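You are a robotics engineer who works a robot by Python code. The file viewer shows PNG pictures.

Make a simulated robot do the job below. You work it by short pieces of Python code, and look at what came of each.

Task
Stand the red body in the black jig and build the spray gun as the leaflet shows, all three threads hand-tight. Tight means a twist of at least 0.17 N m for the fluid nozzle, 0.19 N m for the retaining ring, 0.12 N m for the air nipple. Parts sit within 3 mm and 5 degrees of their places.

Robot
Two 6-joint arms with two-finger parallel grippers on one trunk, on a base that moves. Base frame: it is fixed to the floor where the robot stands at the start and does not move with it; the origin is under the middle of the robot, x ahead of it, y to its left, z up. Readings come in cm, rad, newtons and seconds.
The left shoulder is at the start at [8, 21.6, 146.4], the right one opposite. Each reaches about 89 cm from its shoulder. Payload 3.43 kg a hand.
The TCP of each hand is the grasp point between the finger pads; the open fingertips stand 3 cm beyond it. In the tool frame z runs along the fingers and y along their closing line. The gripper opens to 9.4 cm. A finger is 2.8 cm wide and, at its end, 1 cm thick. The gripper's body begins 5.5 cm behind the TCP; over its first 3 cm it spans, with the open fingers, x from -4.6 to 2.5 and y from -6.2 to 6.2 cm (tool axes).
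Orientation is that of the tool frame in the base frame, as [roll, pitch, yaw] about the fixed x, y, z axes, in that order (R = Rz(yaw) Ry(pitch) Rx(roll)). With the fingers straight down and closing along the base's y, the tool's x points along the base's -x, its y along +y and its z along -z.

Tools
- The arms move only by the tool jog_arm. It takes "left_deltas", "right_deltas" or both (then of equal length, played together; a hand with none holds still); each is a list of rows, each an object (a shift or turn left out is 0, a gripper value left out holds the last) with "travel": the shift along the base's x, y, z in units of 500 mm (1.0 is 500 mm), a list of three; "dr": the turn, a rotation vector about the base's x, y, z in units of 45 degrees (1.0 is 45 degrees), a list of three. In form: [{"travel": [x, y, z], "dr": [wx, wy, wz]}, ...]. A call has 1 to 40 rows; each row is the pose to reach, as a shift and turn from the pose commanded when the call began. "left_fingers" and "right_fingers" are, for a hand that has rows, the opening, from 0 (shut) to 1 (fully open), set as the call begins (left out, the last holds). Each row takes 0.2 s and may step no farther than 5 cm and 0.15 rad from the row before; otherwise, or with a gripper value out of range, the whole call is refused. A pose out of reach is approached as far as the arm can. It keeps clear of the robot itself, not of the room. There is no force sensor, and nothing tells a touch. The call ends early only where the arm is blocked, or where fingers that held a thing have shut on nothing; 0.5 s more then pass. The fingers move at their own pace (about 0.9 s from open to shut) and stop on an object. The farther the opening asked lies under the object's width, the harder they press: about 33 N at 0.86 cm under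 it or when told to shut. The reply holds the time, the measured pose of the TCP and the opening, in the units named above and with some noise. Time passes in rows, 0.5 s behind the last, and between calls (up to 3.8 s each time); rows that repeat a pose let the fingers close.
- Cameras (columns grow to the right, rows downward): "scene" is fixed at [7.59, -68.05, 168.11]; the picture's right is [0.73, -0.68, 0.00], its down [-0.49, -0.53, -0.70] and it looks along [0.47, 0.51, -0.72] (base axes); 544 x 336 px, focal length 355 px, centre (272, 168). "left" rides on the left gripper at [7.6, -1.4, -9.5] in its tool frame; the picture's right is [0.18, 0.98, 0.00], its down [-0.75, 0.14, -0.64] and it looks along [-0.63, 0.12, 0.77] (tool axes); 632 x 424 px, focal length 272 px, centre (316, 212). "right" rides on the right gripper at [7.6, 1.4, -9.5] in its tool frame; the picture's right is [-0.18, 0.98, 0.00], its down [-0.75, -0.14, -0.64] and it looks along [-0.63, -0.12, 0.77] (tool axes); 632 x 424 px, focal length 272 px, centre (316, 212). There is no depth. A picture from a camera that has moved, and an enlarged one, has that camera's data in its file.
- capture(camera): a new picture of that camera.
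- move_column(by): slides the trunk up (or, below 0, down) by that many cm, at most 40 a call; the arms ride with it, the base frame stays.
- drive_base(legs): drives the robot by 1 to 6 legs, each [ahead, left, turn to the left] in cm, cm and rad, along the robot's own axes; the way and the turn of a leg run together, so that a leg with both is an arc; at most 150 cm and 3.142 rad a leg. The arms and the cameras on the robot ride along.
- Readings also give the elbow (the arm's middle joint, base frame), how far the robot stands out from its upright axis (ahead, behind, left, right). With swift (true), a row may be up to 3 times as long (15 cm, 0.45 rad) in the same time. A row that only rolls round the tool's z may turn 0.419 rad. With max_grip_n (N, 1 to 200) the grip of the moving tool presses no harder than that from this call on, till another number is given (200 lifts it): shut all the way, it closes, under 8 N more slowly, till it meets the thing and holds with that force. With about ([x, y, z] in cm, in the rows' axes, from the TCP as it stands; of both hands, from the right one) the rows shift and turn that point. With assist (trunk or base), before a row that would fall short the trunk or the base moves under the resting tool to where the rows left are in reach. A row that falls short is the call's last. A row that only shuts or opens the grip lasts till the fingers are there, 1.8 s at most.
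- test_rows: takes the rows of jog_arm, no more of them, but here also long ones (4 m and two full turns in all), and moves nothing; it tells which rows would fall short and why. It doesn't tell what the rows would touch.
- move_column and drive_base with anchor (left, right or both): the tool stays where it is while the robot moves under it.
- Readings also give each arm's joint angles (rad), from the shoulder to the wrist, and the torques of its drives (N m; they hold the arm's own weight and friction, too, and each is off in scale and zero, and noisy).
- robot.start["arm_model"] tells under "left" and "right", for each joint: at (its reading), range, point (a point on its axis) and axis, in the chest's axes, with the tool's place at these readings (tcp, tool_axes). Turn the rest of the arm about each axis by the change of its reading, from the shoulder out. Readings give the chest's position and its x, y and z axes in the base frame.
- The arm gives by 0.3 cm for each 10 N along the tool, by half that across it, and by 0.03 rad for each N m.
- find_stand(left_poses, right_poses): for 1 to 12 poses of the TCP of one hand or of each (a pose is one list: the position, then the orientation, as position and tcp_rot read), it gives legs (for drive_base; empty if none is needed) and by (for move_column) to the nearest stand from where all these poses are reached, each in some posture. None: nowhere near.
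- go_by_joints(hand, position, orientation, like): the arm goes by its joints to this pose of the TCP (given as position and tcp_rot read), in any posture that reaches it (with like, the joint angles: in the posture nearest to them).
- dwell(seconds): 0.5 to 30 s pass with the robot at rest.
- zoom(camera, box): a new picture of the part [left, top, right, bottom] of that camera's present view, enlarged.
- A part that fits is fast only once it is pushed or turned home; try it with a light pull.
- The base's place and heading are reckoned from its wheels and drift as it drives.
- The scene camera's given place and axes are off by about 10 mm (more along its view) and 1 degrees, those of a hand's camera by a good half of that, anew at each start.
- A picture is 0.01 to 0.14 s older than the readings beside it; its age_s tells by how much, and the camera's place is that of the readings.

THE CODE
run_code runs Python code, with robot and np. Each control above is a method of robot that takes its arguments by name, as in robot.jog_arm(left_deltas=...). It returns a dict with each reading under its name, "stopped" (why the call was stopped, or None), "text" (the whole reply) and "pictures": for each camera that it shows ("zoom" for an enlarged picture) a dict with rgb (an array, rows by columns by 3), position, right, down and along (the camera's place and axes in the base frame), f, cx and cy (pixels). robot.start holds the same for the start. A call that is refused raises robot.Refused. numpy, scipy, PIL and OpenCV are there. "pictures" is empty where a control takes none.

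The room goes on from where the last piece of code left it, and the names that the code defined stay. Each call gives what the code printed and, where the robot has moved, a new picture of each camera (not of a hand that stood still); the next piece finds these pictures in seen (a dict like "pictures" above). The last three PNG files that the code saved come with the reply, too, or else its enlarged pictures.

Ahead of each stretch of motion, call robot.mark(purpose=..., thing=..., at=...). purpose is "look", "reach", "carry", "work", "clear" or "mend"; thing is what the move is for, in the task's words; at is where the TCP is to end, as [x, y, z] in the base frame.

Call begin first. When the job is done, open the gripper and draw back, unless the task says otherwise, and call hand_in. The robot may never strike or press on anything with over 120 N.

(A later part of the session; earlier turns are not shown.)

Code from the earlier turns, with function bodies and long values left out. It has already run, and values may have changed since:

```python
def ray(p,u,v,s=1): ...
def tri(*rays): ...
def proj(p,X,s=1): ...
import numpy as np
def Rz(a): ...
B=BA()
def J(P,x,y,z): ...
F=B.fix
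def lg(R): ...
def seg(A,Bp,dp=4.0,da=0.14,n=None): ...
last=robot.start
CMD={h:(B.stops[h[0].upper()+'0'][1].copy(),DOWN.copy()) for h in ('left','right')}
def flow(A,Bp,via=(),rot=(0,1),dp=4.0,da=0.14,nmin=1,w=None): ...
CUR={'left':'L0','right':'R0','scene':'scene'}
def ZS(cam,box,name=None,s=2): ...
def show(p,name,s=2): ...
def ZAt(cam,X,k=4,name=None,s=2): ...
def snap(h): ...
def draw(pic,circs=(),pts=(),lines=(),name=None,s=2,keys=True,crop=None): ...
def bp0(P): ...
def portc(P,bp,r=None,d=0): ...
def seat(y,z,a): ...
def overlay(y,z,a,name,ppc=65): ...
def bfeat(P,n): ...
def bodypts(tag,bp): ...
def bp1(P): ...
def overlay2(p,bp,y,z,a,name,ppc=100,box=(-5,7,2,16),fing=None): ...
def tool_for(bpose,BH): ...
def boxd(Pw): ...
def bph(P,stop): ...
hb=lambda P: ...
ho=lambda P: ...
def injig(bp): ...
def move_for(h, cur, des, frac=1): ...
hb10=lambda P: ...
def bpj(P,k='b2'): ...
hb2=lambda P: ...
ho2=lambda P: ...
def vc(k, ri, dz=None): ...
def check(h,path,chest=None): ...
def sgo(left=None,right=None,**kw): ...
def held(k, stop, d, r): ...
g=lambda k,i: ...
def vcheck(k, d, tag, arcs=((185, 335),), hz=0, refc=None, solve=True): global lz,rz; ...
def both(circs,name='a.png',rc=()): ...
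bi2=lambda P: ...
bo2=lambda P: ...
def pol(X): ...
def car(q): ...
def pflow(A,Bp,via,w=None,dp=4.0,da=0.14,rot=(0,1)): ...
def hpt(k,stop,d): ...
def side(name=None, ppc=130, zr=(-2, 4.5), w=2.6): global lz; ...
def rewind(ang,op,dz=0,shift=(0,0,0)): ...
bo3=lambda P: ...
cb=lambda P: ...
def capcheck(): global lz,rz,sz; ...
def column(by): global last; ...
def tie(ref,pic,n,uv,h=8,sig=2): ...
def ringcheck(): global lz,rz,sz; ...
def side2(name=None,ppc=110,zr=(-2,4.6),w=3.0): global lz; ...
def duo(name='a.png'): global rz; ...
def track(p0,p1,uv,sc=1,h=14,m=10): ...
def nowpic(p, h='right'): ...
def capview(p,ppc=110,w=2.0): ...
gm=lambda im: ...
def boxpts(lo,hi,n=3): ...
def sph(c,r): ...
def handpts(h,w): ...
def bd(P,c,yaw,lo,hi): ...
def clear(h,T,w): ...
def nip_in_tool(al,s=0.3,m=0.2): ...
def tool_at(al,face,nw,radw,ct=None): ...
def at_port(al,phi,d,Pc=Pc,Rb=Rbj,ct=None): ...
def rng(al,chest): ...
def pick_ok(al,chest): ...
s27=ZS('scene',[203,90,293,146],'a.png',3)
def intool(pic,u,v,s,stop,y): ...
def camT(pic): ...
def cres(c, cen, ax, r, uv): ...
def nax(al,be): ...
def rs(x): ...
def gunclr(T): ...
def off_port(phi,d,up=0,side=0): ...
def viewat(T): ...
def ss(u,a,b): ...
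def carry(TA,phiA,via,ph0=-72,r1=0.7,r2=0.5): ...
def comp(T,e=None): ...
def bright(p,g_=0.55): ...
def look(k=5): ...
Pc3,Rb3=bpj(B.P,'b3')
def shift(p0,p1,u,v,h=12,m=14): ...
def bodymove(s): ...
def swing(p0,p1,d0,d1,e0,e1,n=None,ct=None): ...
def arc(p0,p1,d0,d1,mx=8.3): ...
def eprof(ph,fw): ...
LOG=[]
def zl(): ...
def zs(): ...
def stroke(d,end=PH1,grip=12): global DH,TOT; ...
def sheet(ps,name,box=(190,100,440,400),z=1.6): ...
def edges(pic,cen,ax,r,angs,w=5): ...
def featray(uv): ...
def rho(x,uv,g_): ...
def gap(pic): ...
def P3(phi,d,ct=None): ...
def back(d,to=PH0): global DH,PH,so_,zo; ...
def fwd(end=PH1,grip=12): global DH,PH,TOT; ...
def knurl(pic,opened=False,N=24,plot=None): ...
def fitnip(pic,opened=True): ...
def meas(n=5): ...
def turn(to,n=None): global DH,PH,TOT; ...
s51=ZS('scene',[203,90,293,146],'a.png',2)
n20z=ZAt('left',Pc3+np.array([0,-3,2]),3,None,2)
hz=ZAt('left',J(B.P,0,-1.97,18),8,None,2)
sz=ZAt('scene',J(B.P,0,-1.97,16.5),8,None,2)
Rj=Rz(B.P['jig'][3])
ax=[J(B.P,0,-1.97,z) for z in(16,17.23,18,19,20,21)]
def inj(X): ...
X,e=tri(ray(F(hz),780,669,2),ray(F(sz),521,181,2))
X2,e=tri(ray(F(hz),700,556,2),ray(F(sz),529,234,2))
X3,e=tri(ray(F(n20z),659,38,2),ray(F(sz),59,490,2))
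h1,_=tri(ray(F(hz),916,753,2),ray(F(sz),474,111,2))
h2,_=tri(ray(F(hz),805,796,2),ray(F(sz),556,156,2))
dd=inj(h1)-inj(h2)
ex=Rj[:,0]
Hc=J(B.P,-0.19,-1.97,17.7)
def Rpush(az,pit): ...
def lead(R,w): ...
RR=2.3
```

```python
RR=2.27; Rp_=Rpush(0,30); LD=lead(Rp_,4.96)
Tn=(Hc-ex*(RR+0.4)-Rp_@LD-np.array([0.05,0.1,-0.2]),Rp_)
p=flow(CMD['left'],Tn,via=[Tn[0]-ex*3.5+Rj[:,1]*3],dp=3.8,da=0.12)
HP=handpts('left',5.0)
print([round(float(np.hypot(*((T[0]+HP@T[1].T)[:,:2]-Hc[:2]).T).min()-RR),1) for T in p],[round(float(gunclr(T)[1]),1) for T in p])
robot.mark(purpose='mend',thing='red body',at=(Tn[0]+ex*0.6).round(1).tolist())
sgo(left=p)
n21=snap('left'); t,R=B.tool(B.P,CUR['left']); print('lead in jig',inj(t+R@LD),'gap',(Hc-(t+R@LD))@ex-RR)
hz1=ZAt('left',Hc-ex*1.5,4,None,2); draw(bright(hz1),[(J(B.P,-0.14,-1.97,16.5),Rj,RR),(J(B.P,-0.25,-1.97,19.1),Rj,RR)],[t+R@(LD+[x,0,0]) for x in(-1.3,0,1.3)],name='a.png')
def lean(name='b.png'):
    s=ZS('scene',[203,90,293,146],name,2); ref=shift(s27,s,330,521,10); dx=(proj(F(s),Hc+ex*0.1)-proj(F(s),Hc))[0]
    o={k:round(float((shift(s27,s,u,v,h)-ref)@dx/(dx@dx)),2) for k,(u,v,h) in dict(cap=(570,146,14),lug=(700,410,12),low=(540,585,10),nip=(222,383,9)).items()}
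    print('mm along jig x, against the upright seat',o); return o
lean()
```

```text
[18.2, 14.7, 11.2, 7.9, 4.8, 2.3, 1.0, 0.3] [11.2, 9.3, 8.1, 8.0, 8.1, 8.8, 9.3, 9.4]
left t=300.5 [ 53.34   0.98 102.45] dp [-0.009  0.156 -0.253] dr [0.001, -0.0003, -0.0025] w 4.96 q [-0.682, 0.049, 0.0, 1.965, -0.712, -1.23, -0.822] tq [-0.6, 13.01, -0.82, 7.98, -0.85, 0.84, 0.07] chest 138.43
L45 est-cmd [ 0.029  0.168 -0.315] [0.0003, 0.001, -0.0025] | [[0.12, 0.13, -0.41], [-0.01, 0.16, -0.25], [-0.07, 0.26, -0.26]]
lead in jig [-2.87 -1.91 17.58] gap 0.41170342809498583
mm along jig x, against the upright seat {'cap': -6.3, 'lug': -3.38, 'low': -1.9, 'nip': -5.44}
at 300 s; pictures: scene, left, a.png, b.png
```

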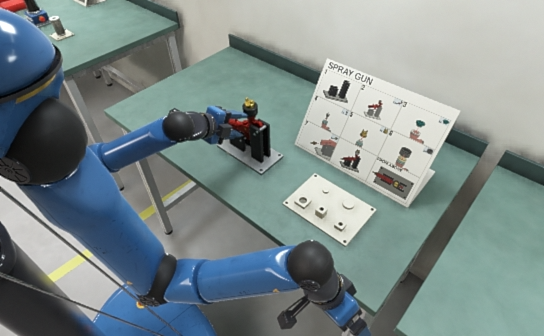

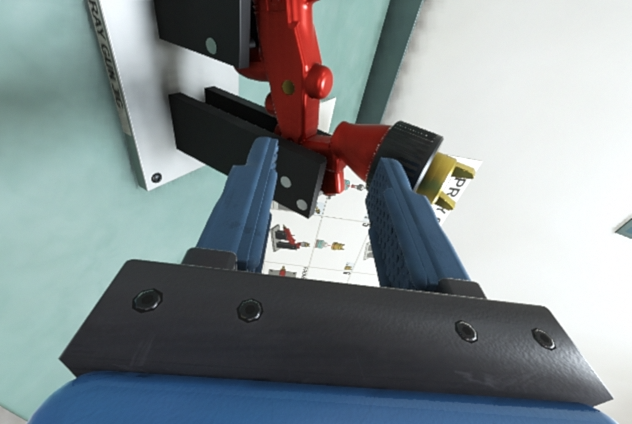

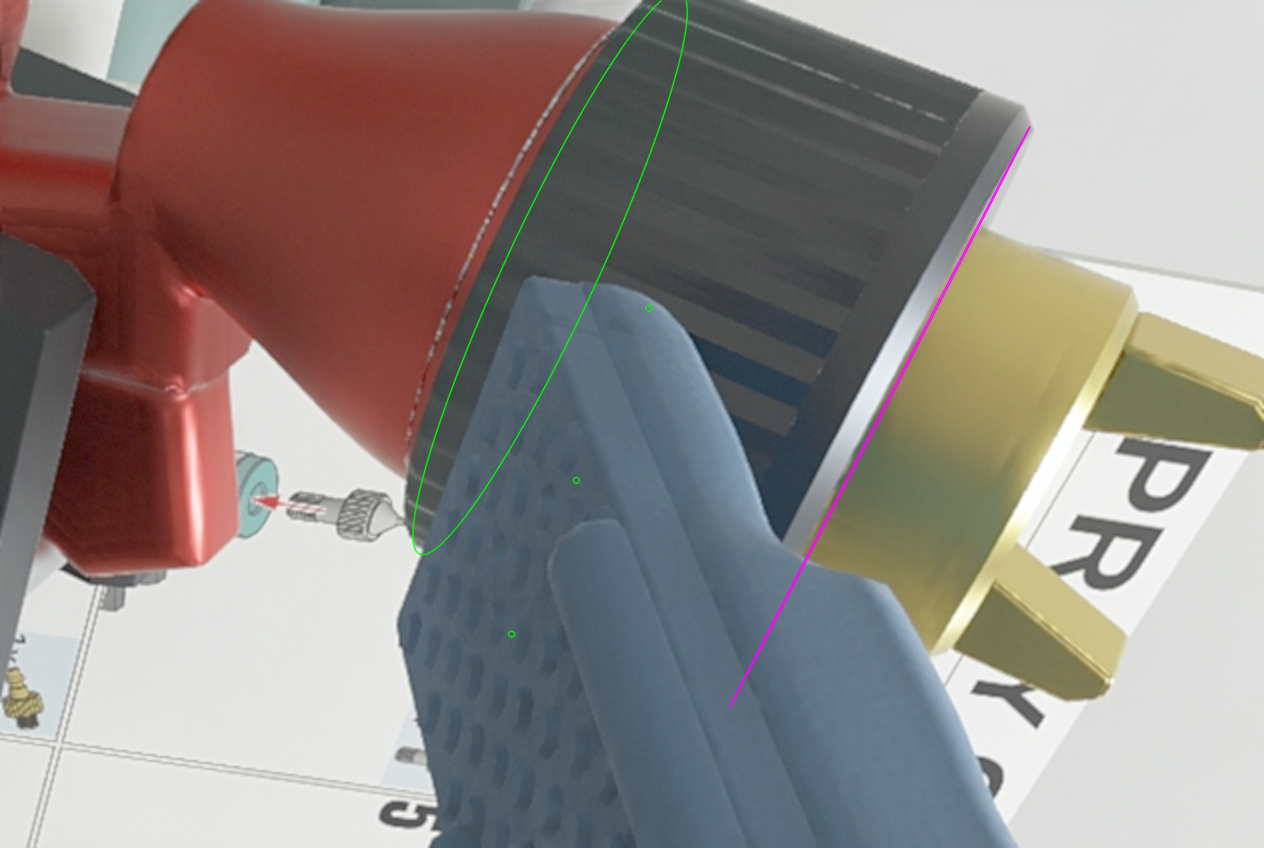

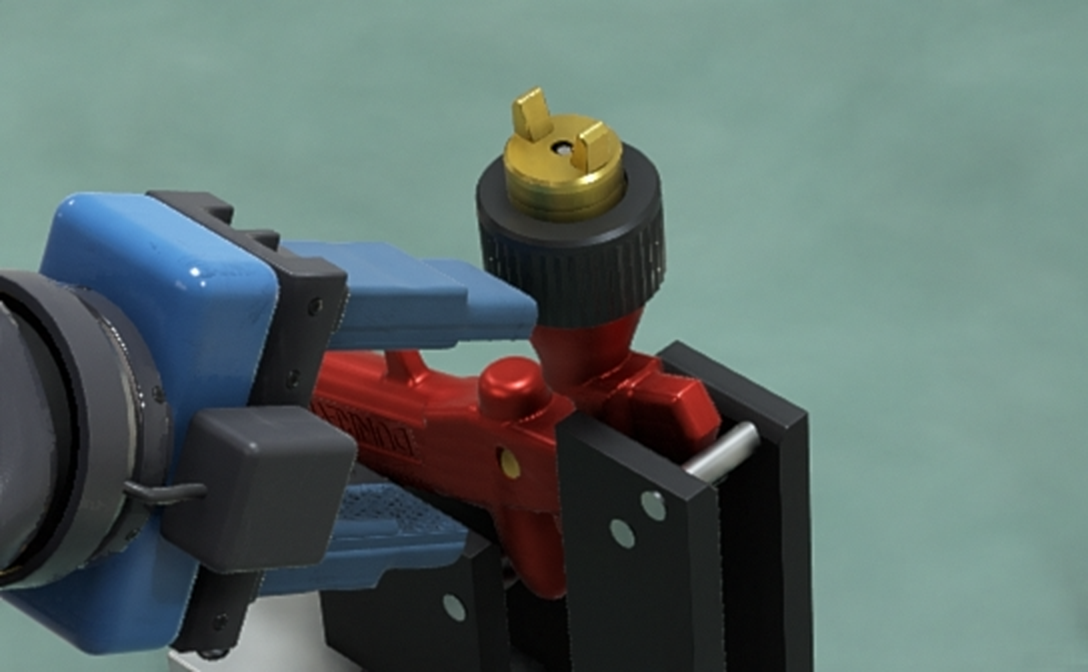

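```python
def lean(name='b.png'):
    s=ZS('scene',[203,90,293,146],name,2); ref=shift(s27,s,622,533,10); dx=(proj(F(s),Hc+ex*0.1)-proj(F(s),Hc))[0]
    o={k:round(float((shift(s27,s,u,v,h)-ref)@dx/(dx@dx)),2) for k,(u,v,h) in dict(cap=(570,146,14),lug=(700,410,12),low=(535,585,9),boss=(510,375,12)).items()}
    print('mm along jig x, against the upright seat',o); return o
lean()
sgo(left=seg(CMD['left'],(CMD['left'][0]+ex*0.52,Rp_),n=4))
o=lean()
n22=snap('left'); t,R=B.tool(B.P,CUR['left']); print('gap',(Hc-(t+R@LD))@ex-RR)
```

```text
mm along jig x, against the upright seat {'cap': -2.78, 'lug': 0.13, 'low': 1.94, 'boss': -0.23}
left t=301.6 [ 53.79   1.   102.51] dp [-0.076  0.119 -0.193] dr [0.001, -0.0003, -0.0005] w 4.96 q [-0.675, 0.058, 0.0, 1.957, -0.707, -1.225, -0.827] tq [0.1, 12.87, -0.82, 8.01, -0.68, 0.96, 0.0] chest 138.43
mm along jig x, against the upright seat {'cap': -1.53, 'lug': 0.42, 'low': 1.32, 'boss': -0.0}
L46 est-cmd [-0.06   0.14  -0.178] [0.0008, 0.0001, -0.0015] | [[0.02, 0.14, -0.17], [-0.08, 0.12, -0.19], [-0.19, 0.18, -0.16]]
gap -0.014756673224080696
at 302 s; pictures: scene, left, b.png
```

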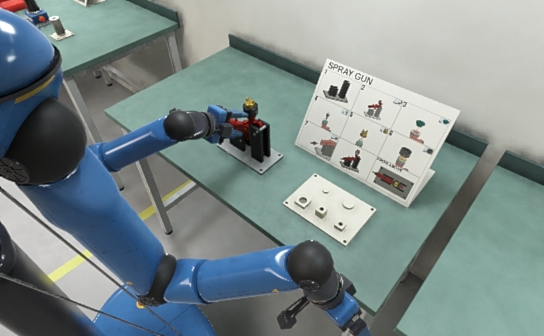

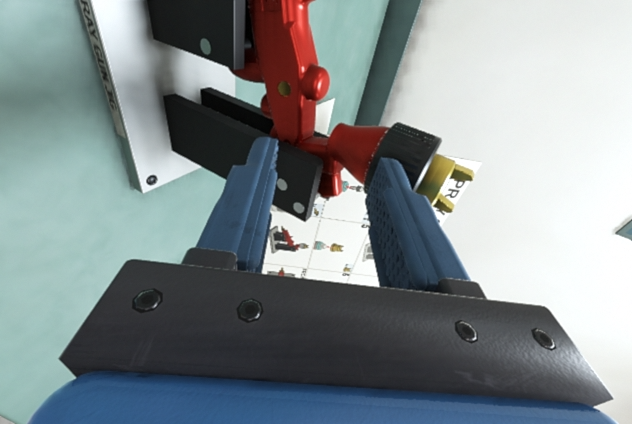

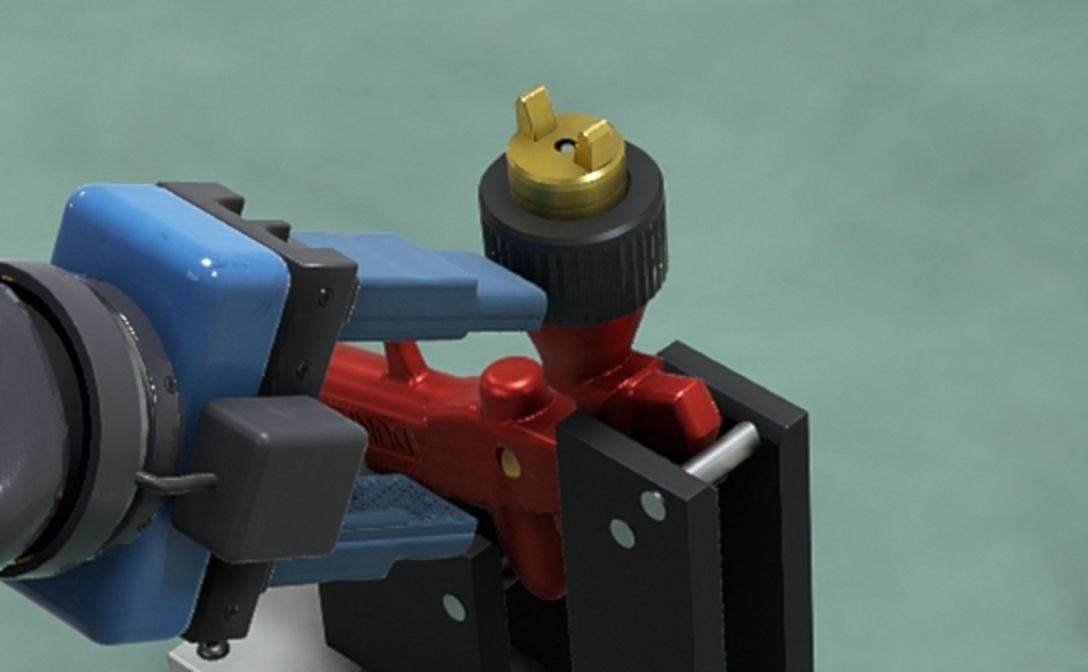

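```python
sgo(left=seg(CMD['left'],(CMD['left'][0]+ex*0.12,Rp_),n=2))
o=lean()
```

```text
left t=302.1 [ 53.87   1.04 102.31] dp [-0.115  0.146 -0.393] dr [0.0009, 0.0007, -0.0015] w 4.93 q [-0.67, 0.059, 0.0, 1.953, -0.705, -1.222, -0.829] tq [-0.2, 13.5, -0.61, 8.05, -0.78, 1.06, 0.02] chest 138.43
mm along jig x, against the upright seat {'cap': 0.47, 'lug': 1.07, 'low': 0.49, 'boss': 0.42}
at 302 s; pictures: scene, b.png
```

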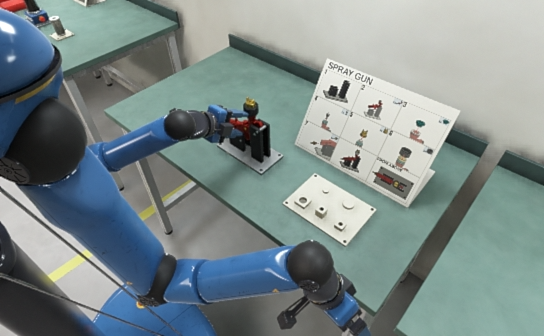

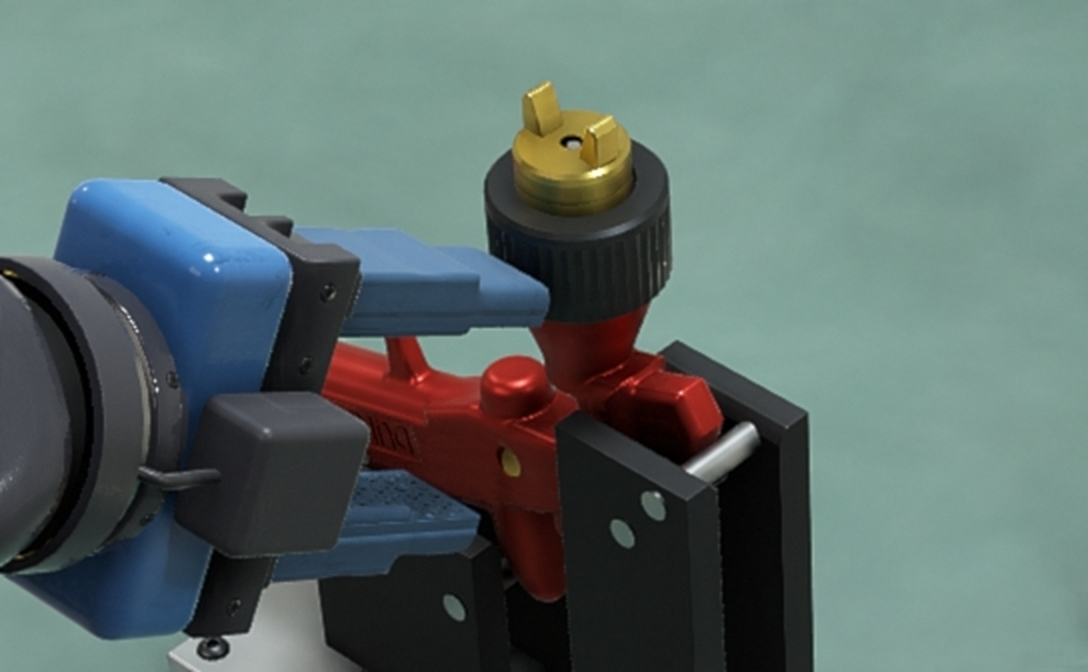

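```python
Te=(CMD['left'][0]-ex*9+Rj[:,1]*9+np.array([0,0,2.0]),Rp_)
robot.mark(purpose='clear',thing='red body',at=Te[0].round(1).tolist())
p=flow(CMD['left'],Te,via=[CMD['left'][0]-ex*3+Rj[:,1]*0.8+[0,0,0.4]],dp=3.5); print(check('left',p),[inj(T[0]).tolist() for T in p])
sgo(left=p,lf=7.0)
o=lean('b.png')
n23=snap('left'); show(bright(n23,0.75),'a.png',2)
hz2=ZAt('left',J(B.P,0,-1.97,18),6,None,2); draw(bright(hz2,0.7),pts=ax,name='c.png')
s60=zs(); bodymove(s60)
```

```text
(np.float64(0.21616915234261525), np.float64(9.585270697748888e-06), array([-0.672, -0.262,  0.   ,  2.349, -0.691, -1.28 , -0.877])) [[-7.94, -1.37, 16.68], [-10.38, 0.73, 17.18], [-12.54, 3.12, 17.69], [-14.53, 5.64, 18.2], [-15.5, 6.94, 18.45]]
left t=303.7 [ 44.1    9.09 104.76] dp [0.054 0.245 0.057] dr [0.0009, 0.0007, -0.0035] w 7.06 q [-0.665, -0.267, 0.0, 2.358, -0.684, -1.278, -0.885] tq [-0.5, 5.55, -0.78, 7.89, -0.84, 0.83, 0.07] chest 138.44
mm along jig x, against the upright seat {'cap': 0.72, 'lug': 1.05, 'low': 0.64, 'boss': 0.62}
L47 est-cmd [0.07  0.184 0.05 ] [0.0011, 0.0008, -0.0027] | [[0.15, 0.14, -0.01], [0.05, 0.25, 0.06], [-0.05, 0.16, 0.15]]
body mm (right,down): horn [ 0.12 -0.1 ] ring [ 0.39 -0.15] pin [ 0.43 -0.28] low [ 0.51 -0.34]
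at 304 s; pictures: scene, left, b.png, a.png, c.png
```

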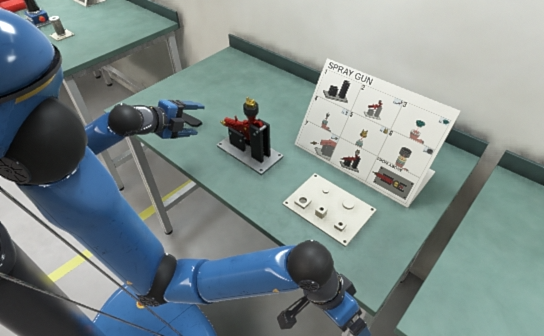

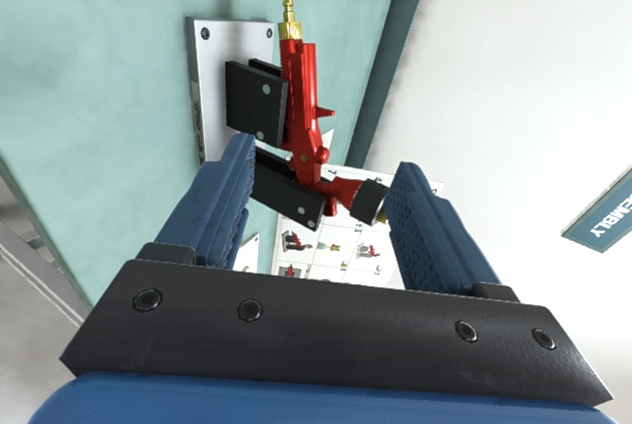

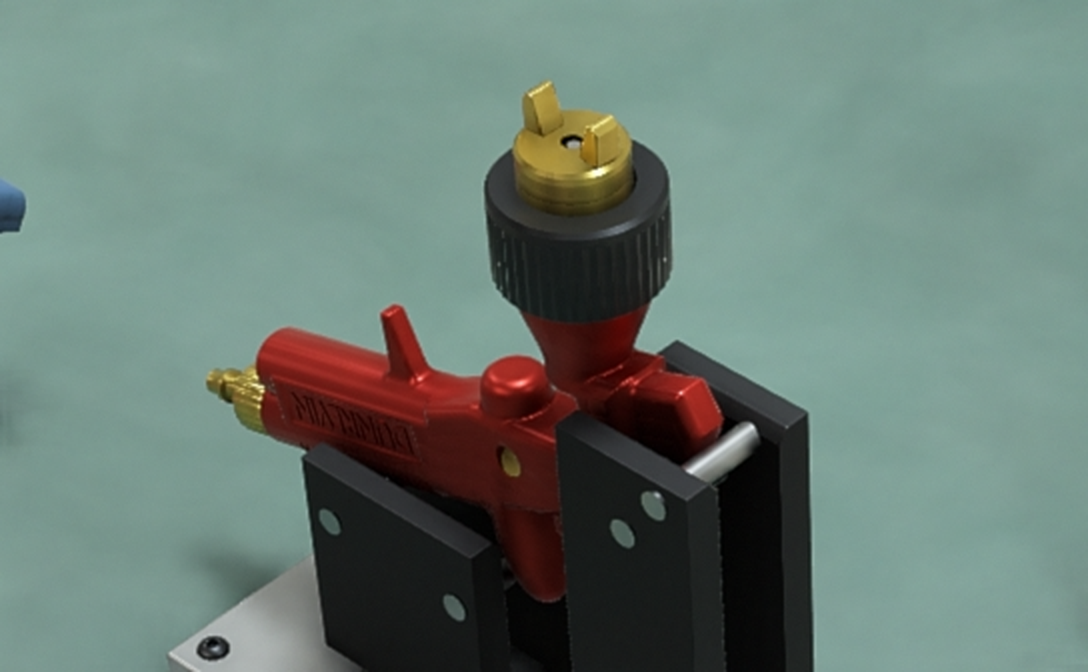

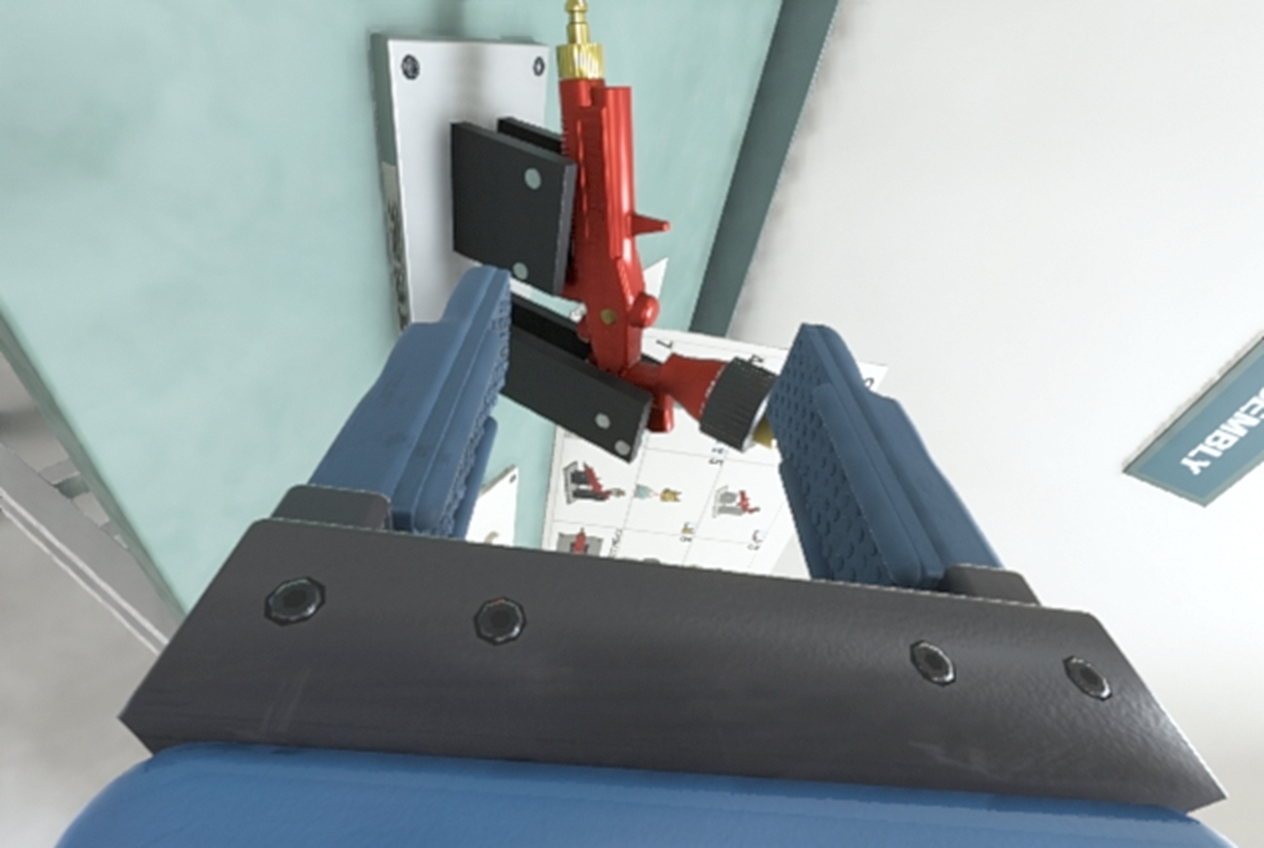

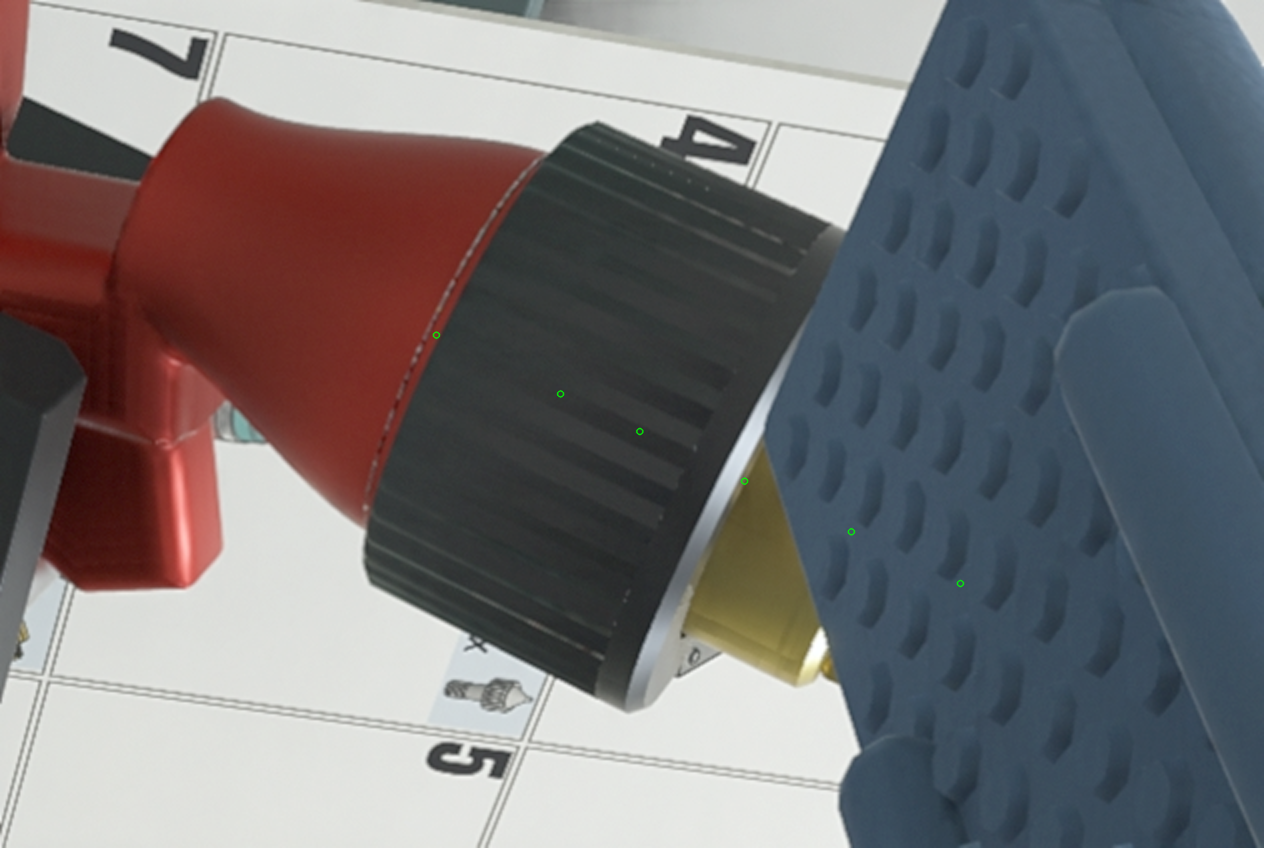

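```python
z=ZS('left',[240,0,345,70],None,2); show(bright(z,0.75),'a.png',2)
print(lean('b.png'), last['left_grip_width'], last['right_grip_width'])
```

```text
mm along jig x, against the upright seat {'cap': 0.72, 'lug': 1.05, 'low': 0.64, 'boss': 0.62}
{'cap': 0.72, 'lug': 1.05, 'low': 0.64, 'boss': 0.62} 7.06 9.38
at 304 s; pictures: a.png, b.png
```

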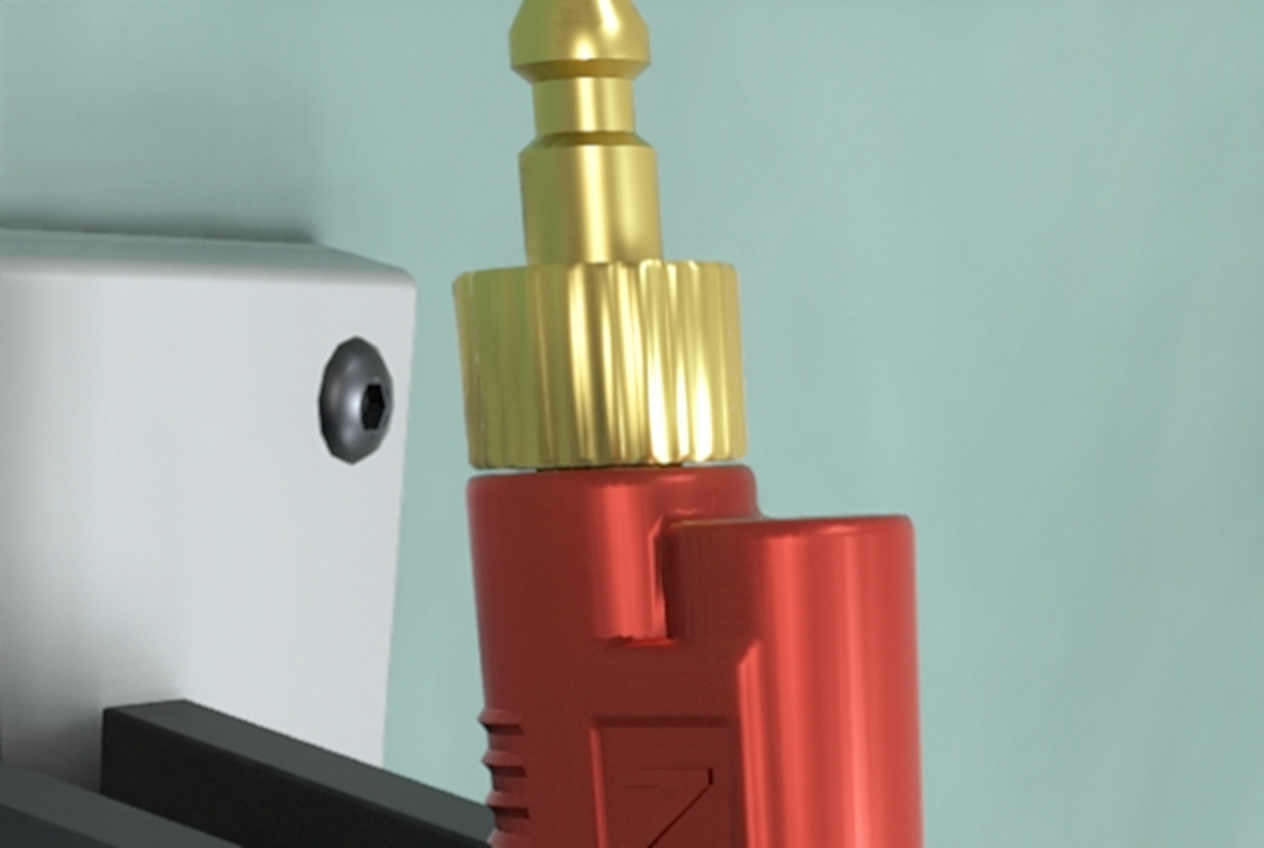

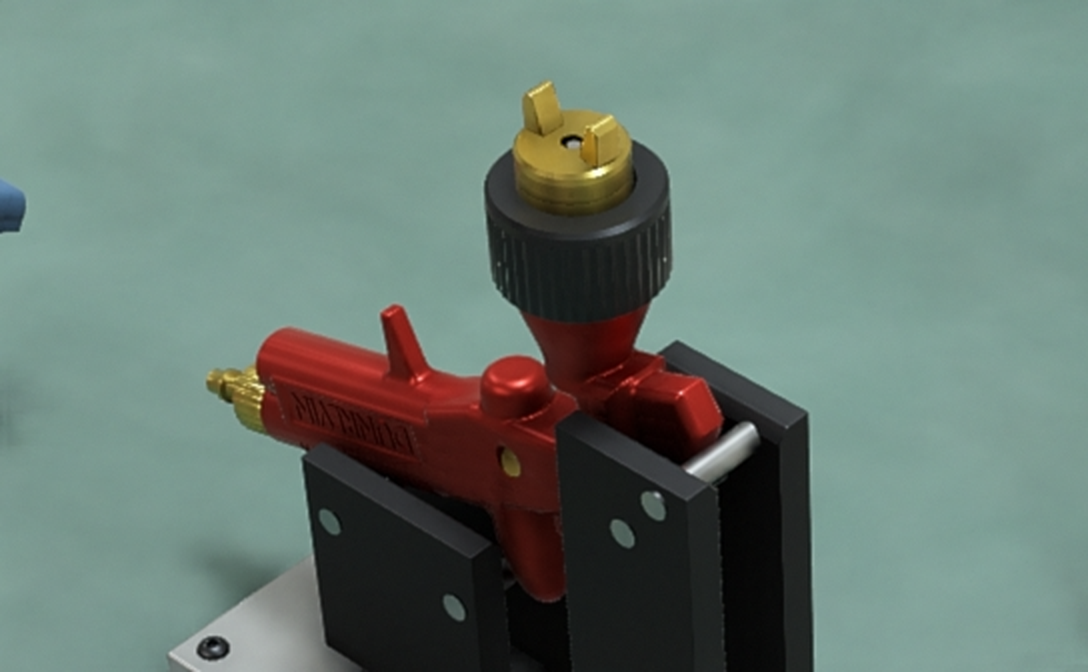

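```python
print(len(LOG)); l=LOG[5]; print(type(l),[type(x) for x in l] if isinstance(l,tuple) else l.keys()); print(l)
for i,l in enumerate(LOG):
    if isinstance(l,tuple) and isinstance(l[0],str) and l[0]=='right':
        print(i,[ (np.round(x,2).tolist() if np.ndim(x)<2 else round(float(np.degrees(np.arctan2(x[1,1],x[0,1]))),1)) for x in l[1:] if not isinstance(x,dict)])
z6=ZS('left',[270,22,316,53],None,2); show(bright(z6,0.75),'a.png',2)
```

```text
38
<class 'tuple'> [<class 'int'>, <class 'dict'>, <class 'dict'>, <class 'dict'>, <class 'dict'>]
(377, {'position': array([59.29, 29.17, 95.67]), 'right': array([ 0.858,  0.138, -0.495]), 'down': array([ 0.513, -0.164,  0.843]), 'along': array([ 0.035, -0.977, -0.211]), 'f': 1364.4, 'cx': 270.9, 'cy': 312.3, 'age_s': 0.029, 'rgb': array([[[178, 206, 202],
        [179, 208, 203],
        [182, 211, 207],
        ...,
        [213, 222, 226],
        [217, 226, 230],
        [218, 225, 231]],

       [[184, 211, 207],
        [183, 212, 207],
        [182, 211, 206],
        ...,
        [215, 224, 227],
        [217, 226, 230],
        [218, 227, 231]],

       [[183, 212, 207],
        [183, 211, 206],
        [183, 212, 208],
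        ...,
        [217, 225, 229],
        [217, 225, 229],
        [219, 227, 231]],

       ...,

       [[ 50,  75,  97],
        [ 50,  74,  95],
        [ 50,  74,  95],
        ...,
        [ 51,  77,  96],
        [ 53,  78,  97],
        [ 53,  77,  97]],

       [[ 50,  74,  97],
        [ 50,  74,  96],
        [ 50,  74,  95],
        ...,
        [ 52,  77,  97],
        [ 53,  78,  97],
        [ 51,  76,  96]],

       [[ 52,  76,  99],
        [ 50,  75,  97],
        [ 49,  75,  95],
        ...,
        [ 51,  75,  95],
        [ 51,  75,  95],
        [ 53,  77,  98]]], shape=(424, 632, 3), dtype=uint8), 'stop': 'L43'}, {'position': array([50.28, 26.54, 89.73]), 'right': array([0.346, 0.428, 0.835]), 'down': array([-0.758, -0.398,  0.517]), 'along': array([ 0.554, -0.812,  0.186]), 'f': 1364.4, 'cx': 270.9, 'cy': 312.3, 'age_s': 0.033, 'rgb': array([[[ 99,  98,  89],
        [103, 101,  92],
        [106, 104,  95],
        ...,
        [223, 225, 221],
        [224, 226, 222],
        [223, 225, 220]],

       [[104, 103,  94],
        [104, 103,  94],
        [106, 104,  95],
        ...,
        [224, 227, 222],
        [223, 226, 221],
        [224, 226, 222]],

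       [[104, 103,  94],
        [105, 104,  95],
        [105, 103,  93],
        ...,
        [224, 227, 223],
        [223, 226, 221],
        [221, 224, 220]],

       ...,

       [[ 46,  71,  91],
        [ 47,  72,  92],
        [ 47,  72,  93],
        ...,
        [ 52,  78, 101],
        [ 54,  80, 102],
        [ 54,  80, 102]],

       [[ 46,  71,  91],
        [ 48,  73,  94],
        [ 48,  73,  94],
        ...,
        [ 52,  78, 100],
        [ 52,  77,  99],
        [ 53,  79, 101]],

       [[ 47,  72,  92],
        [ 47,  72,  93],
        [ 47,  72,  94],
        ...,
        [ 53,  78, 100],
        [ 53,  77, 100],
        [ 52,  76,  98]]], shape=(424, 632, 3), dtype=uint8), 'stop': 'L43'}, {'position': array([  7.59, -68.05, 168.11]), 'right': array([ 0.735, -0.678,  0.   ]), 'down': array([-0.486, -0.527, -0.698]), 'along': array([ 0.473,  0.512, -0.717]), 'f': 2843.0, 'cx': 616.0, 'cy': 504.0, 'age_s': 0.04, 'rgb': array([[[100, 124, 116],
        [106, 131, 123],
        [108, 134, 126],
        ...,
        [134, 166, 159],
        [135, 167, 161],
        [135, 167, 160]],

       [[106, 130, 122],
        [107, 132, 124],
        [109, 135, 126],
        ...,
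        [135, 167, 159],
        [134, 167, 159],
        [134, 166, 158]],

       [[110, 135, 127],
        [110, 135, 127],
        [111, 136, 127],
        ...,
        [133, 165, 157],
        [134, 166, 158],
        [135, 166, 158]],

       ...,

       [[131, 163, 153],
        [131, 162, 153],
        [132, 162, 154],
        ...,
        [ 34,  38,  35],
        [ 34,  37,  35],
        [ 34,  38,  37]],

       [[131, 162, 152],
        [132, 163, 154],
        [133, 163, 155],
        ...,
        [ 36,  39,  37],
        [ 33,  36,  34],
        [ 33,  37,  35]],

       [[133, 163, 154],
        [132, 162, 154],
        [132, 163, 155],
        ...,
        [ 34,  37,  36],
        [ 35,  38,  37],
        [ 34,  37,  36]]], shape=(336, 544, 3), dtype=uint8), 'stop': 'scene'}, {'position': array([  7.59, -68.05, 168.11]), 'right': array([ 0.735, -0.678,  0.   ]), 'down': array([-0.486, -0.527, -0.698]), 'along': array([ 0.473,  0.512, -0.717]), 'f': 2843.0, 'cx': 616.0, 'cy': 504.0, 'age_s': 0.077, 'rgb': array([[[125, 156, 147],
        [128, 162, 151],
        [132, 166, 156],
        ...,
        [132, 165, 157],
        [132, 165, 157],
        [134, 167, 158]],

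       [[130, 162, 152],
        [132, 164, 155],
        [133, 166, 156],
        ...,
        [133, 165, 156],
        [133, 165, 157],
        [133, 165, 157]],

       [[135, 167, 157],
        [134, 167, 157],
        [134, 166, 155],
        ...,
        [134, 165, 156],
        [135, 167, 158],
        [133, 166, 156]],

       ...,

       [[ 58,  70,  65],
        [ 58,  70,  66],
        [ 59,  72,  68],
        ...,
        [ 32,  36,  34],
        [ 33,  37,  35],
        [ 32,  36,  35]],

       [[ 58,  70,  65],
        [ 58,  70,  66],
        [ 57,  70,  66],
        ...,
        [ 32,  36,  33],
        [ 33,  36,  34],
        [ 33,  36,  35]],

       [[ 57,  69,  64],
        [ 57,  69,  65],
        [ 58,  71,  66],
        ...,
        [ 34,  37,  35],
        [ 33,  36,  34],
        [ 33,  35,  33]]], shape=(336, 544, 3), dtype=uint8), 'stop': 'scene'})
at 304 s; pictures: a.png
```

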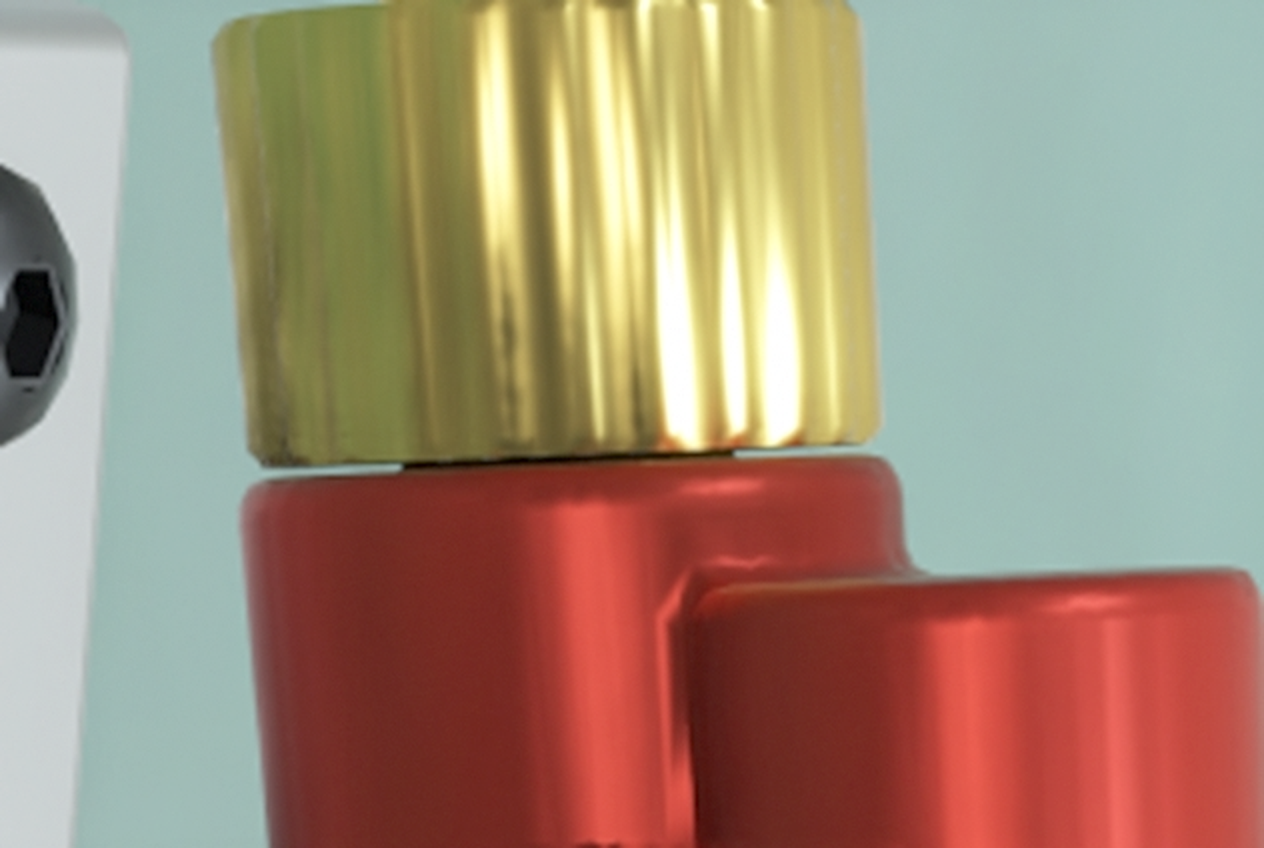

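Request:
hand_in()

```text
Handed in.
```

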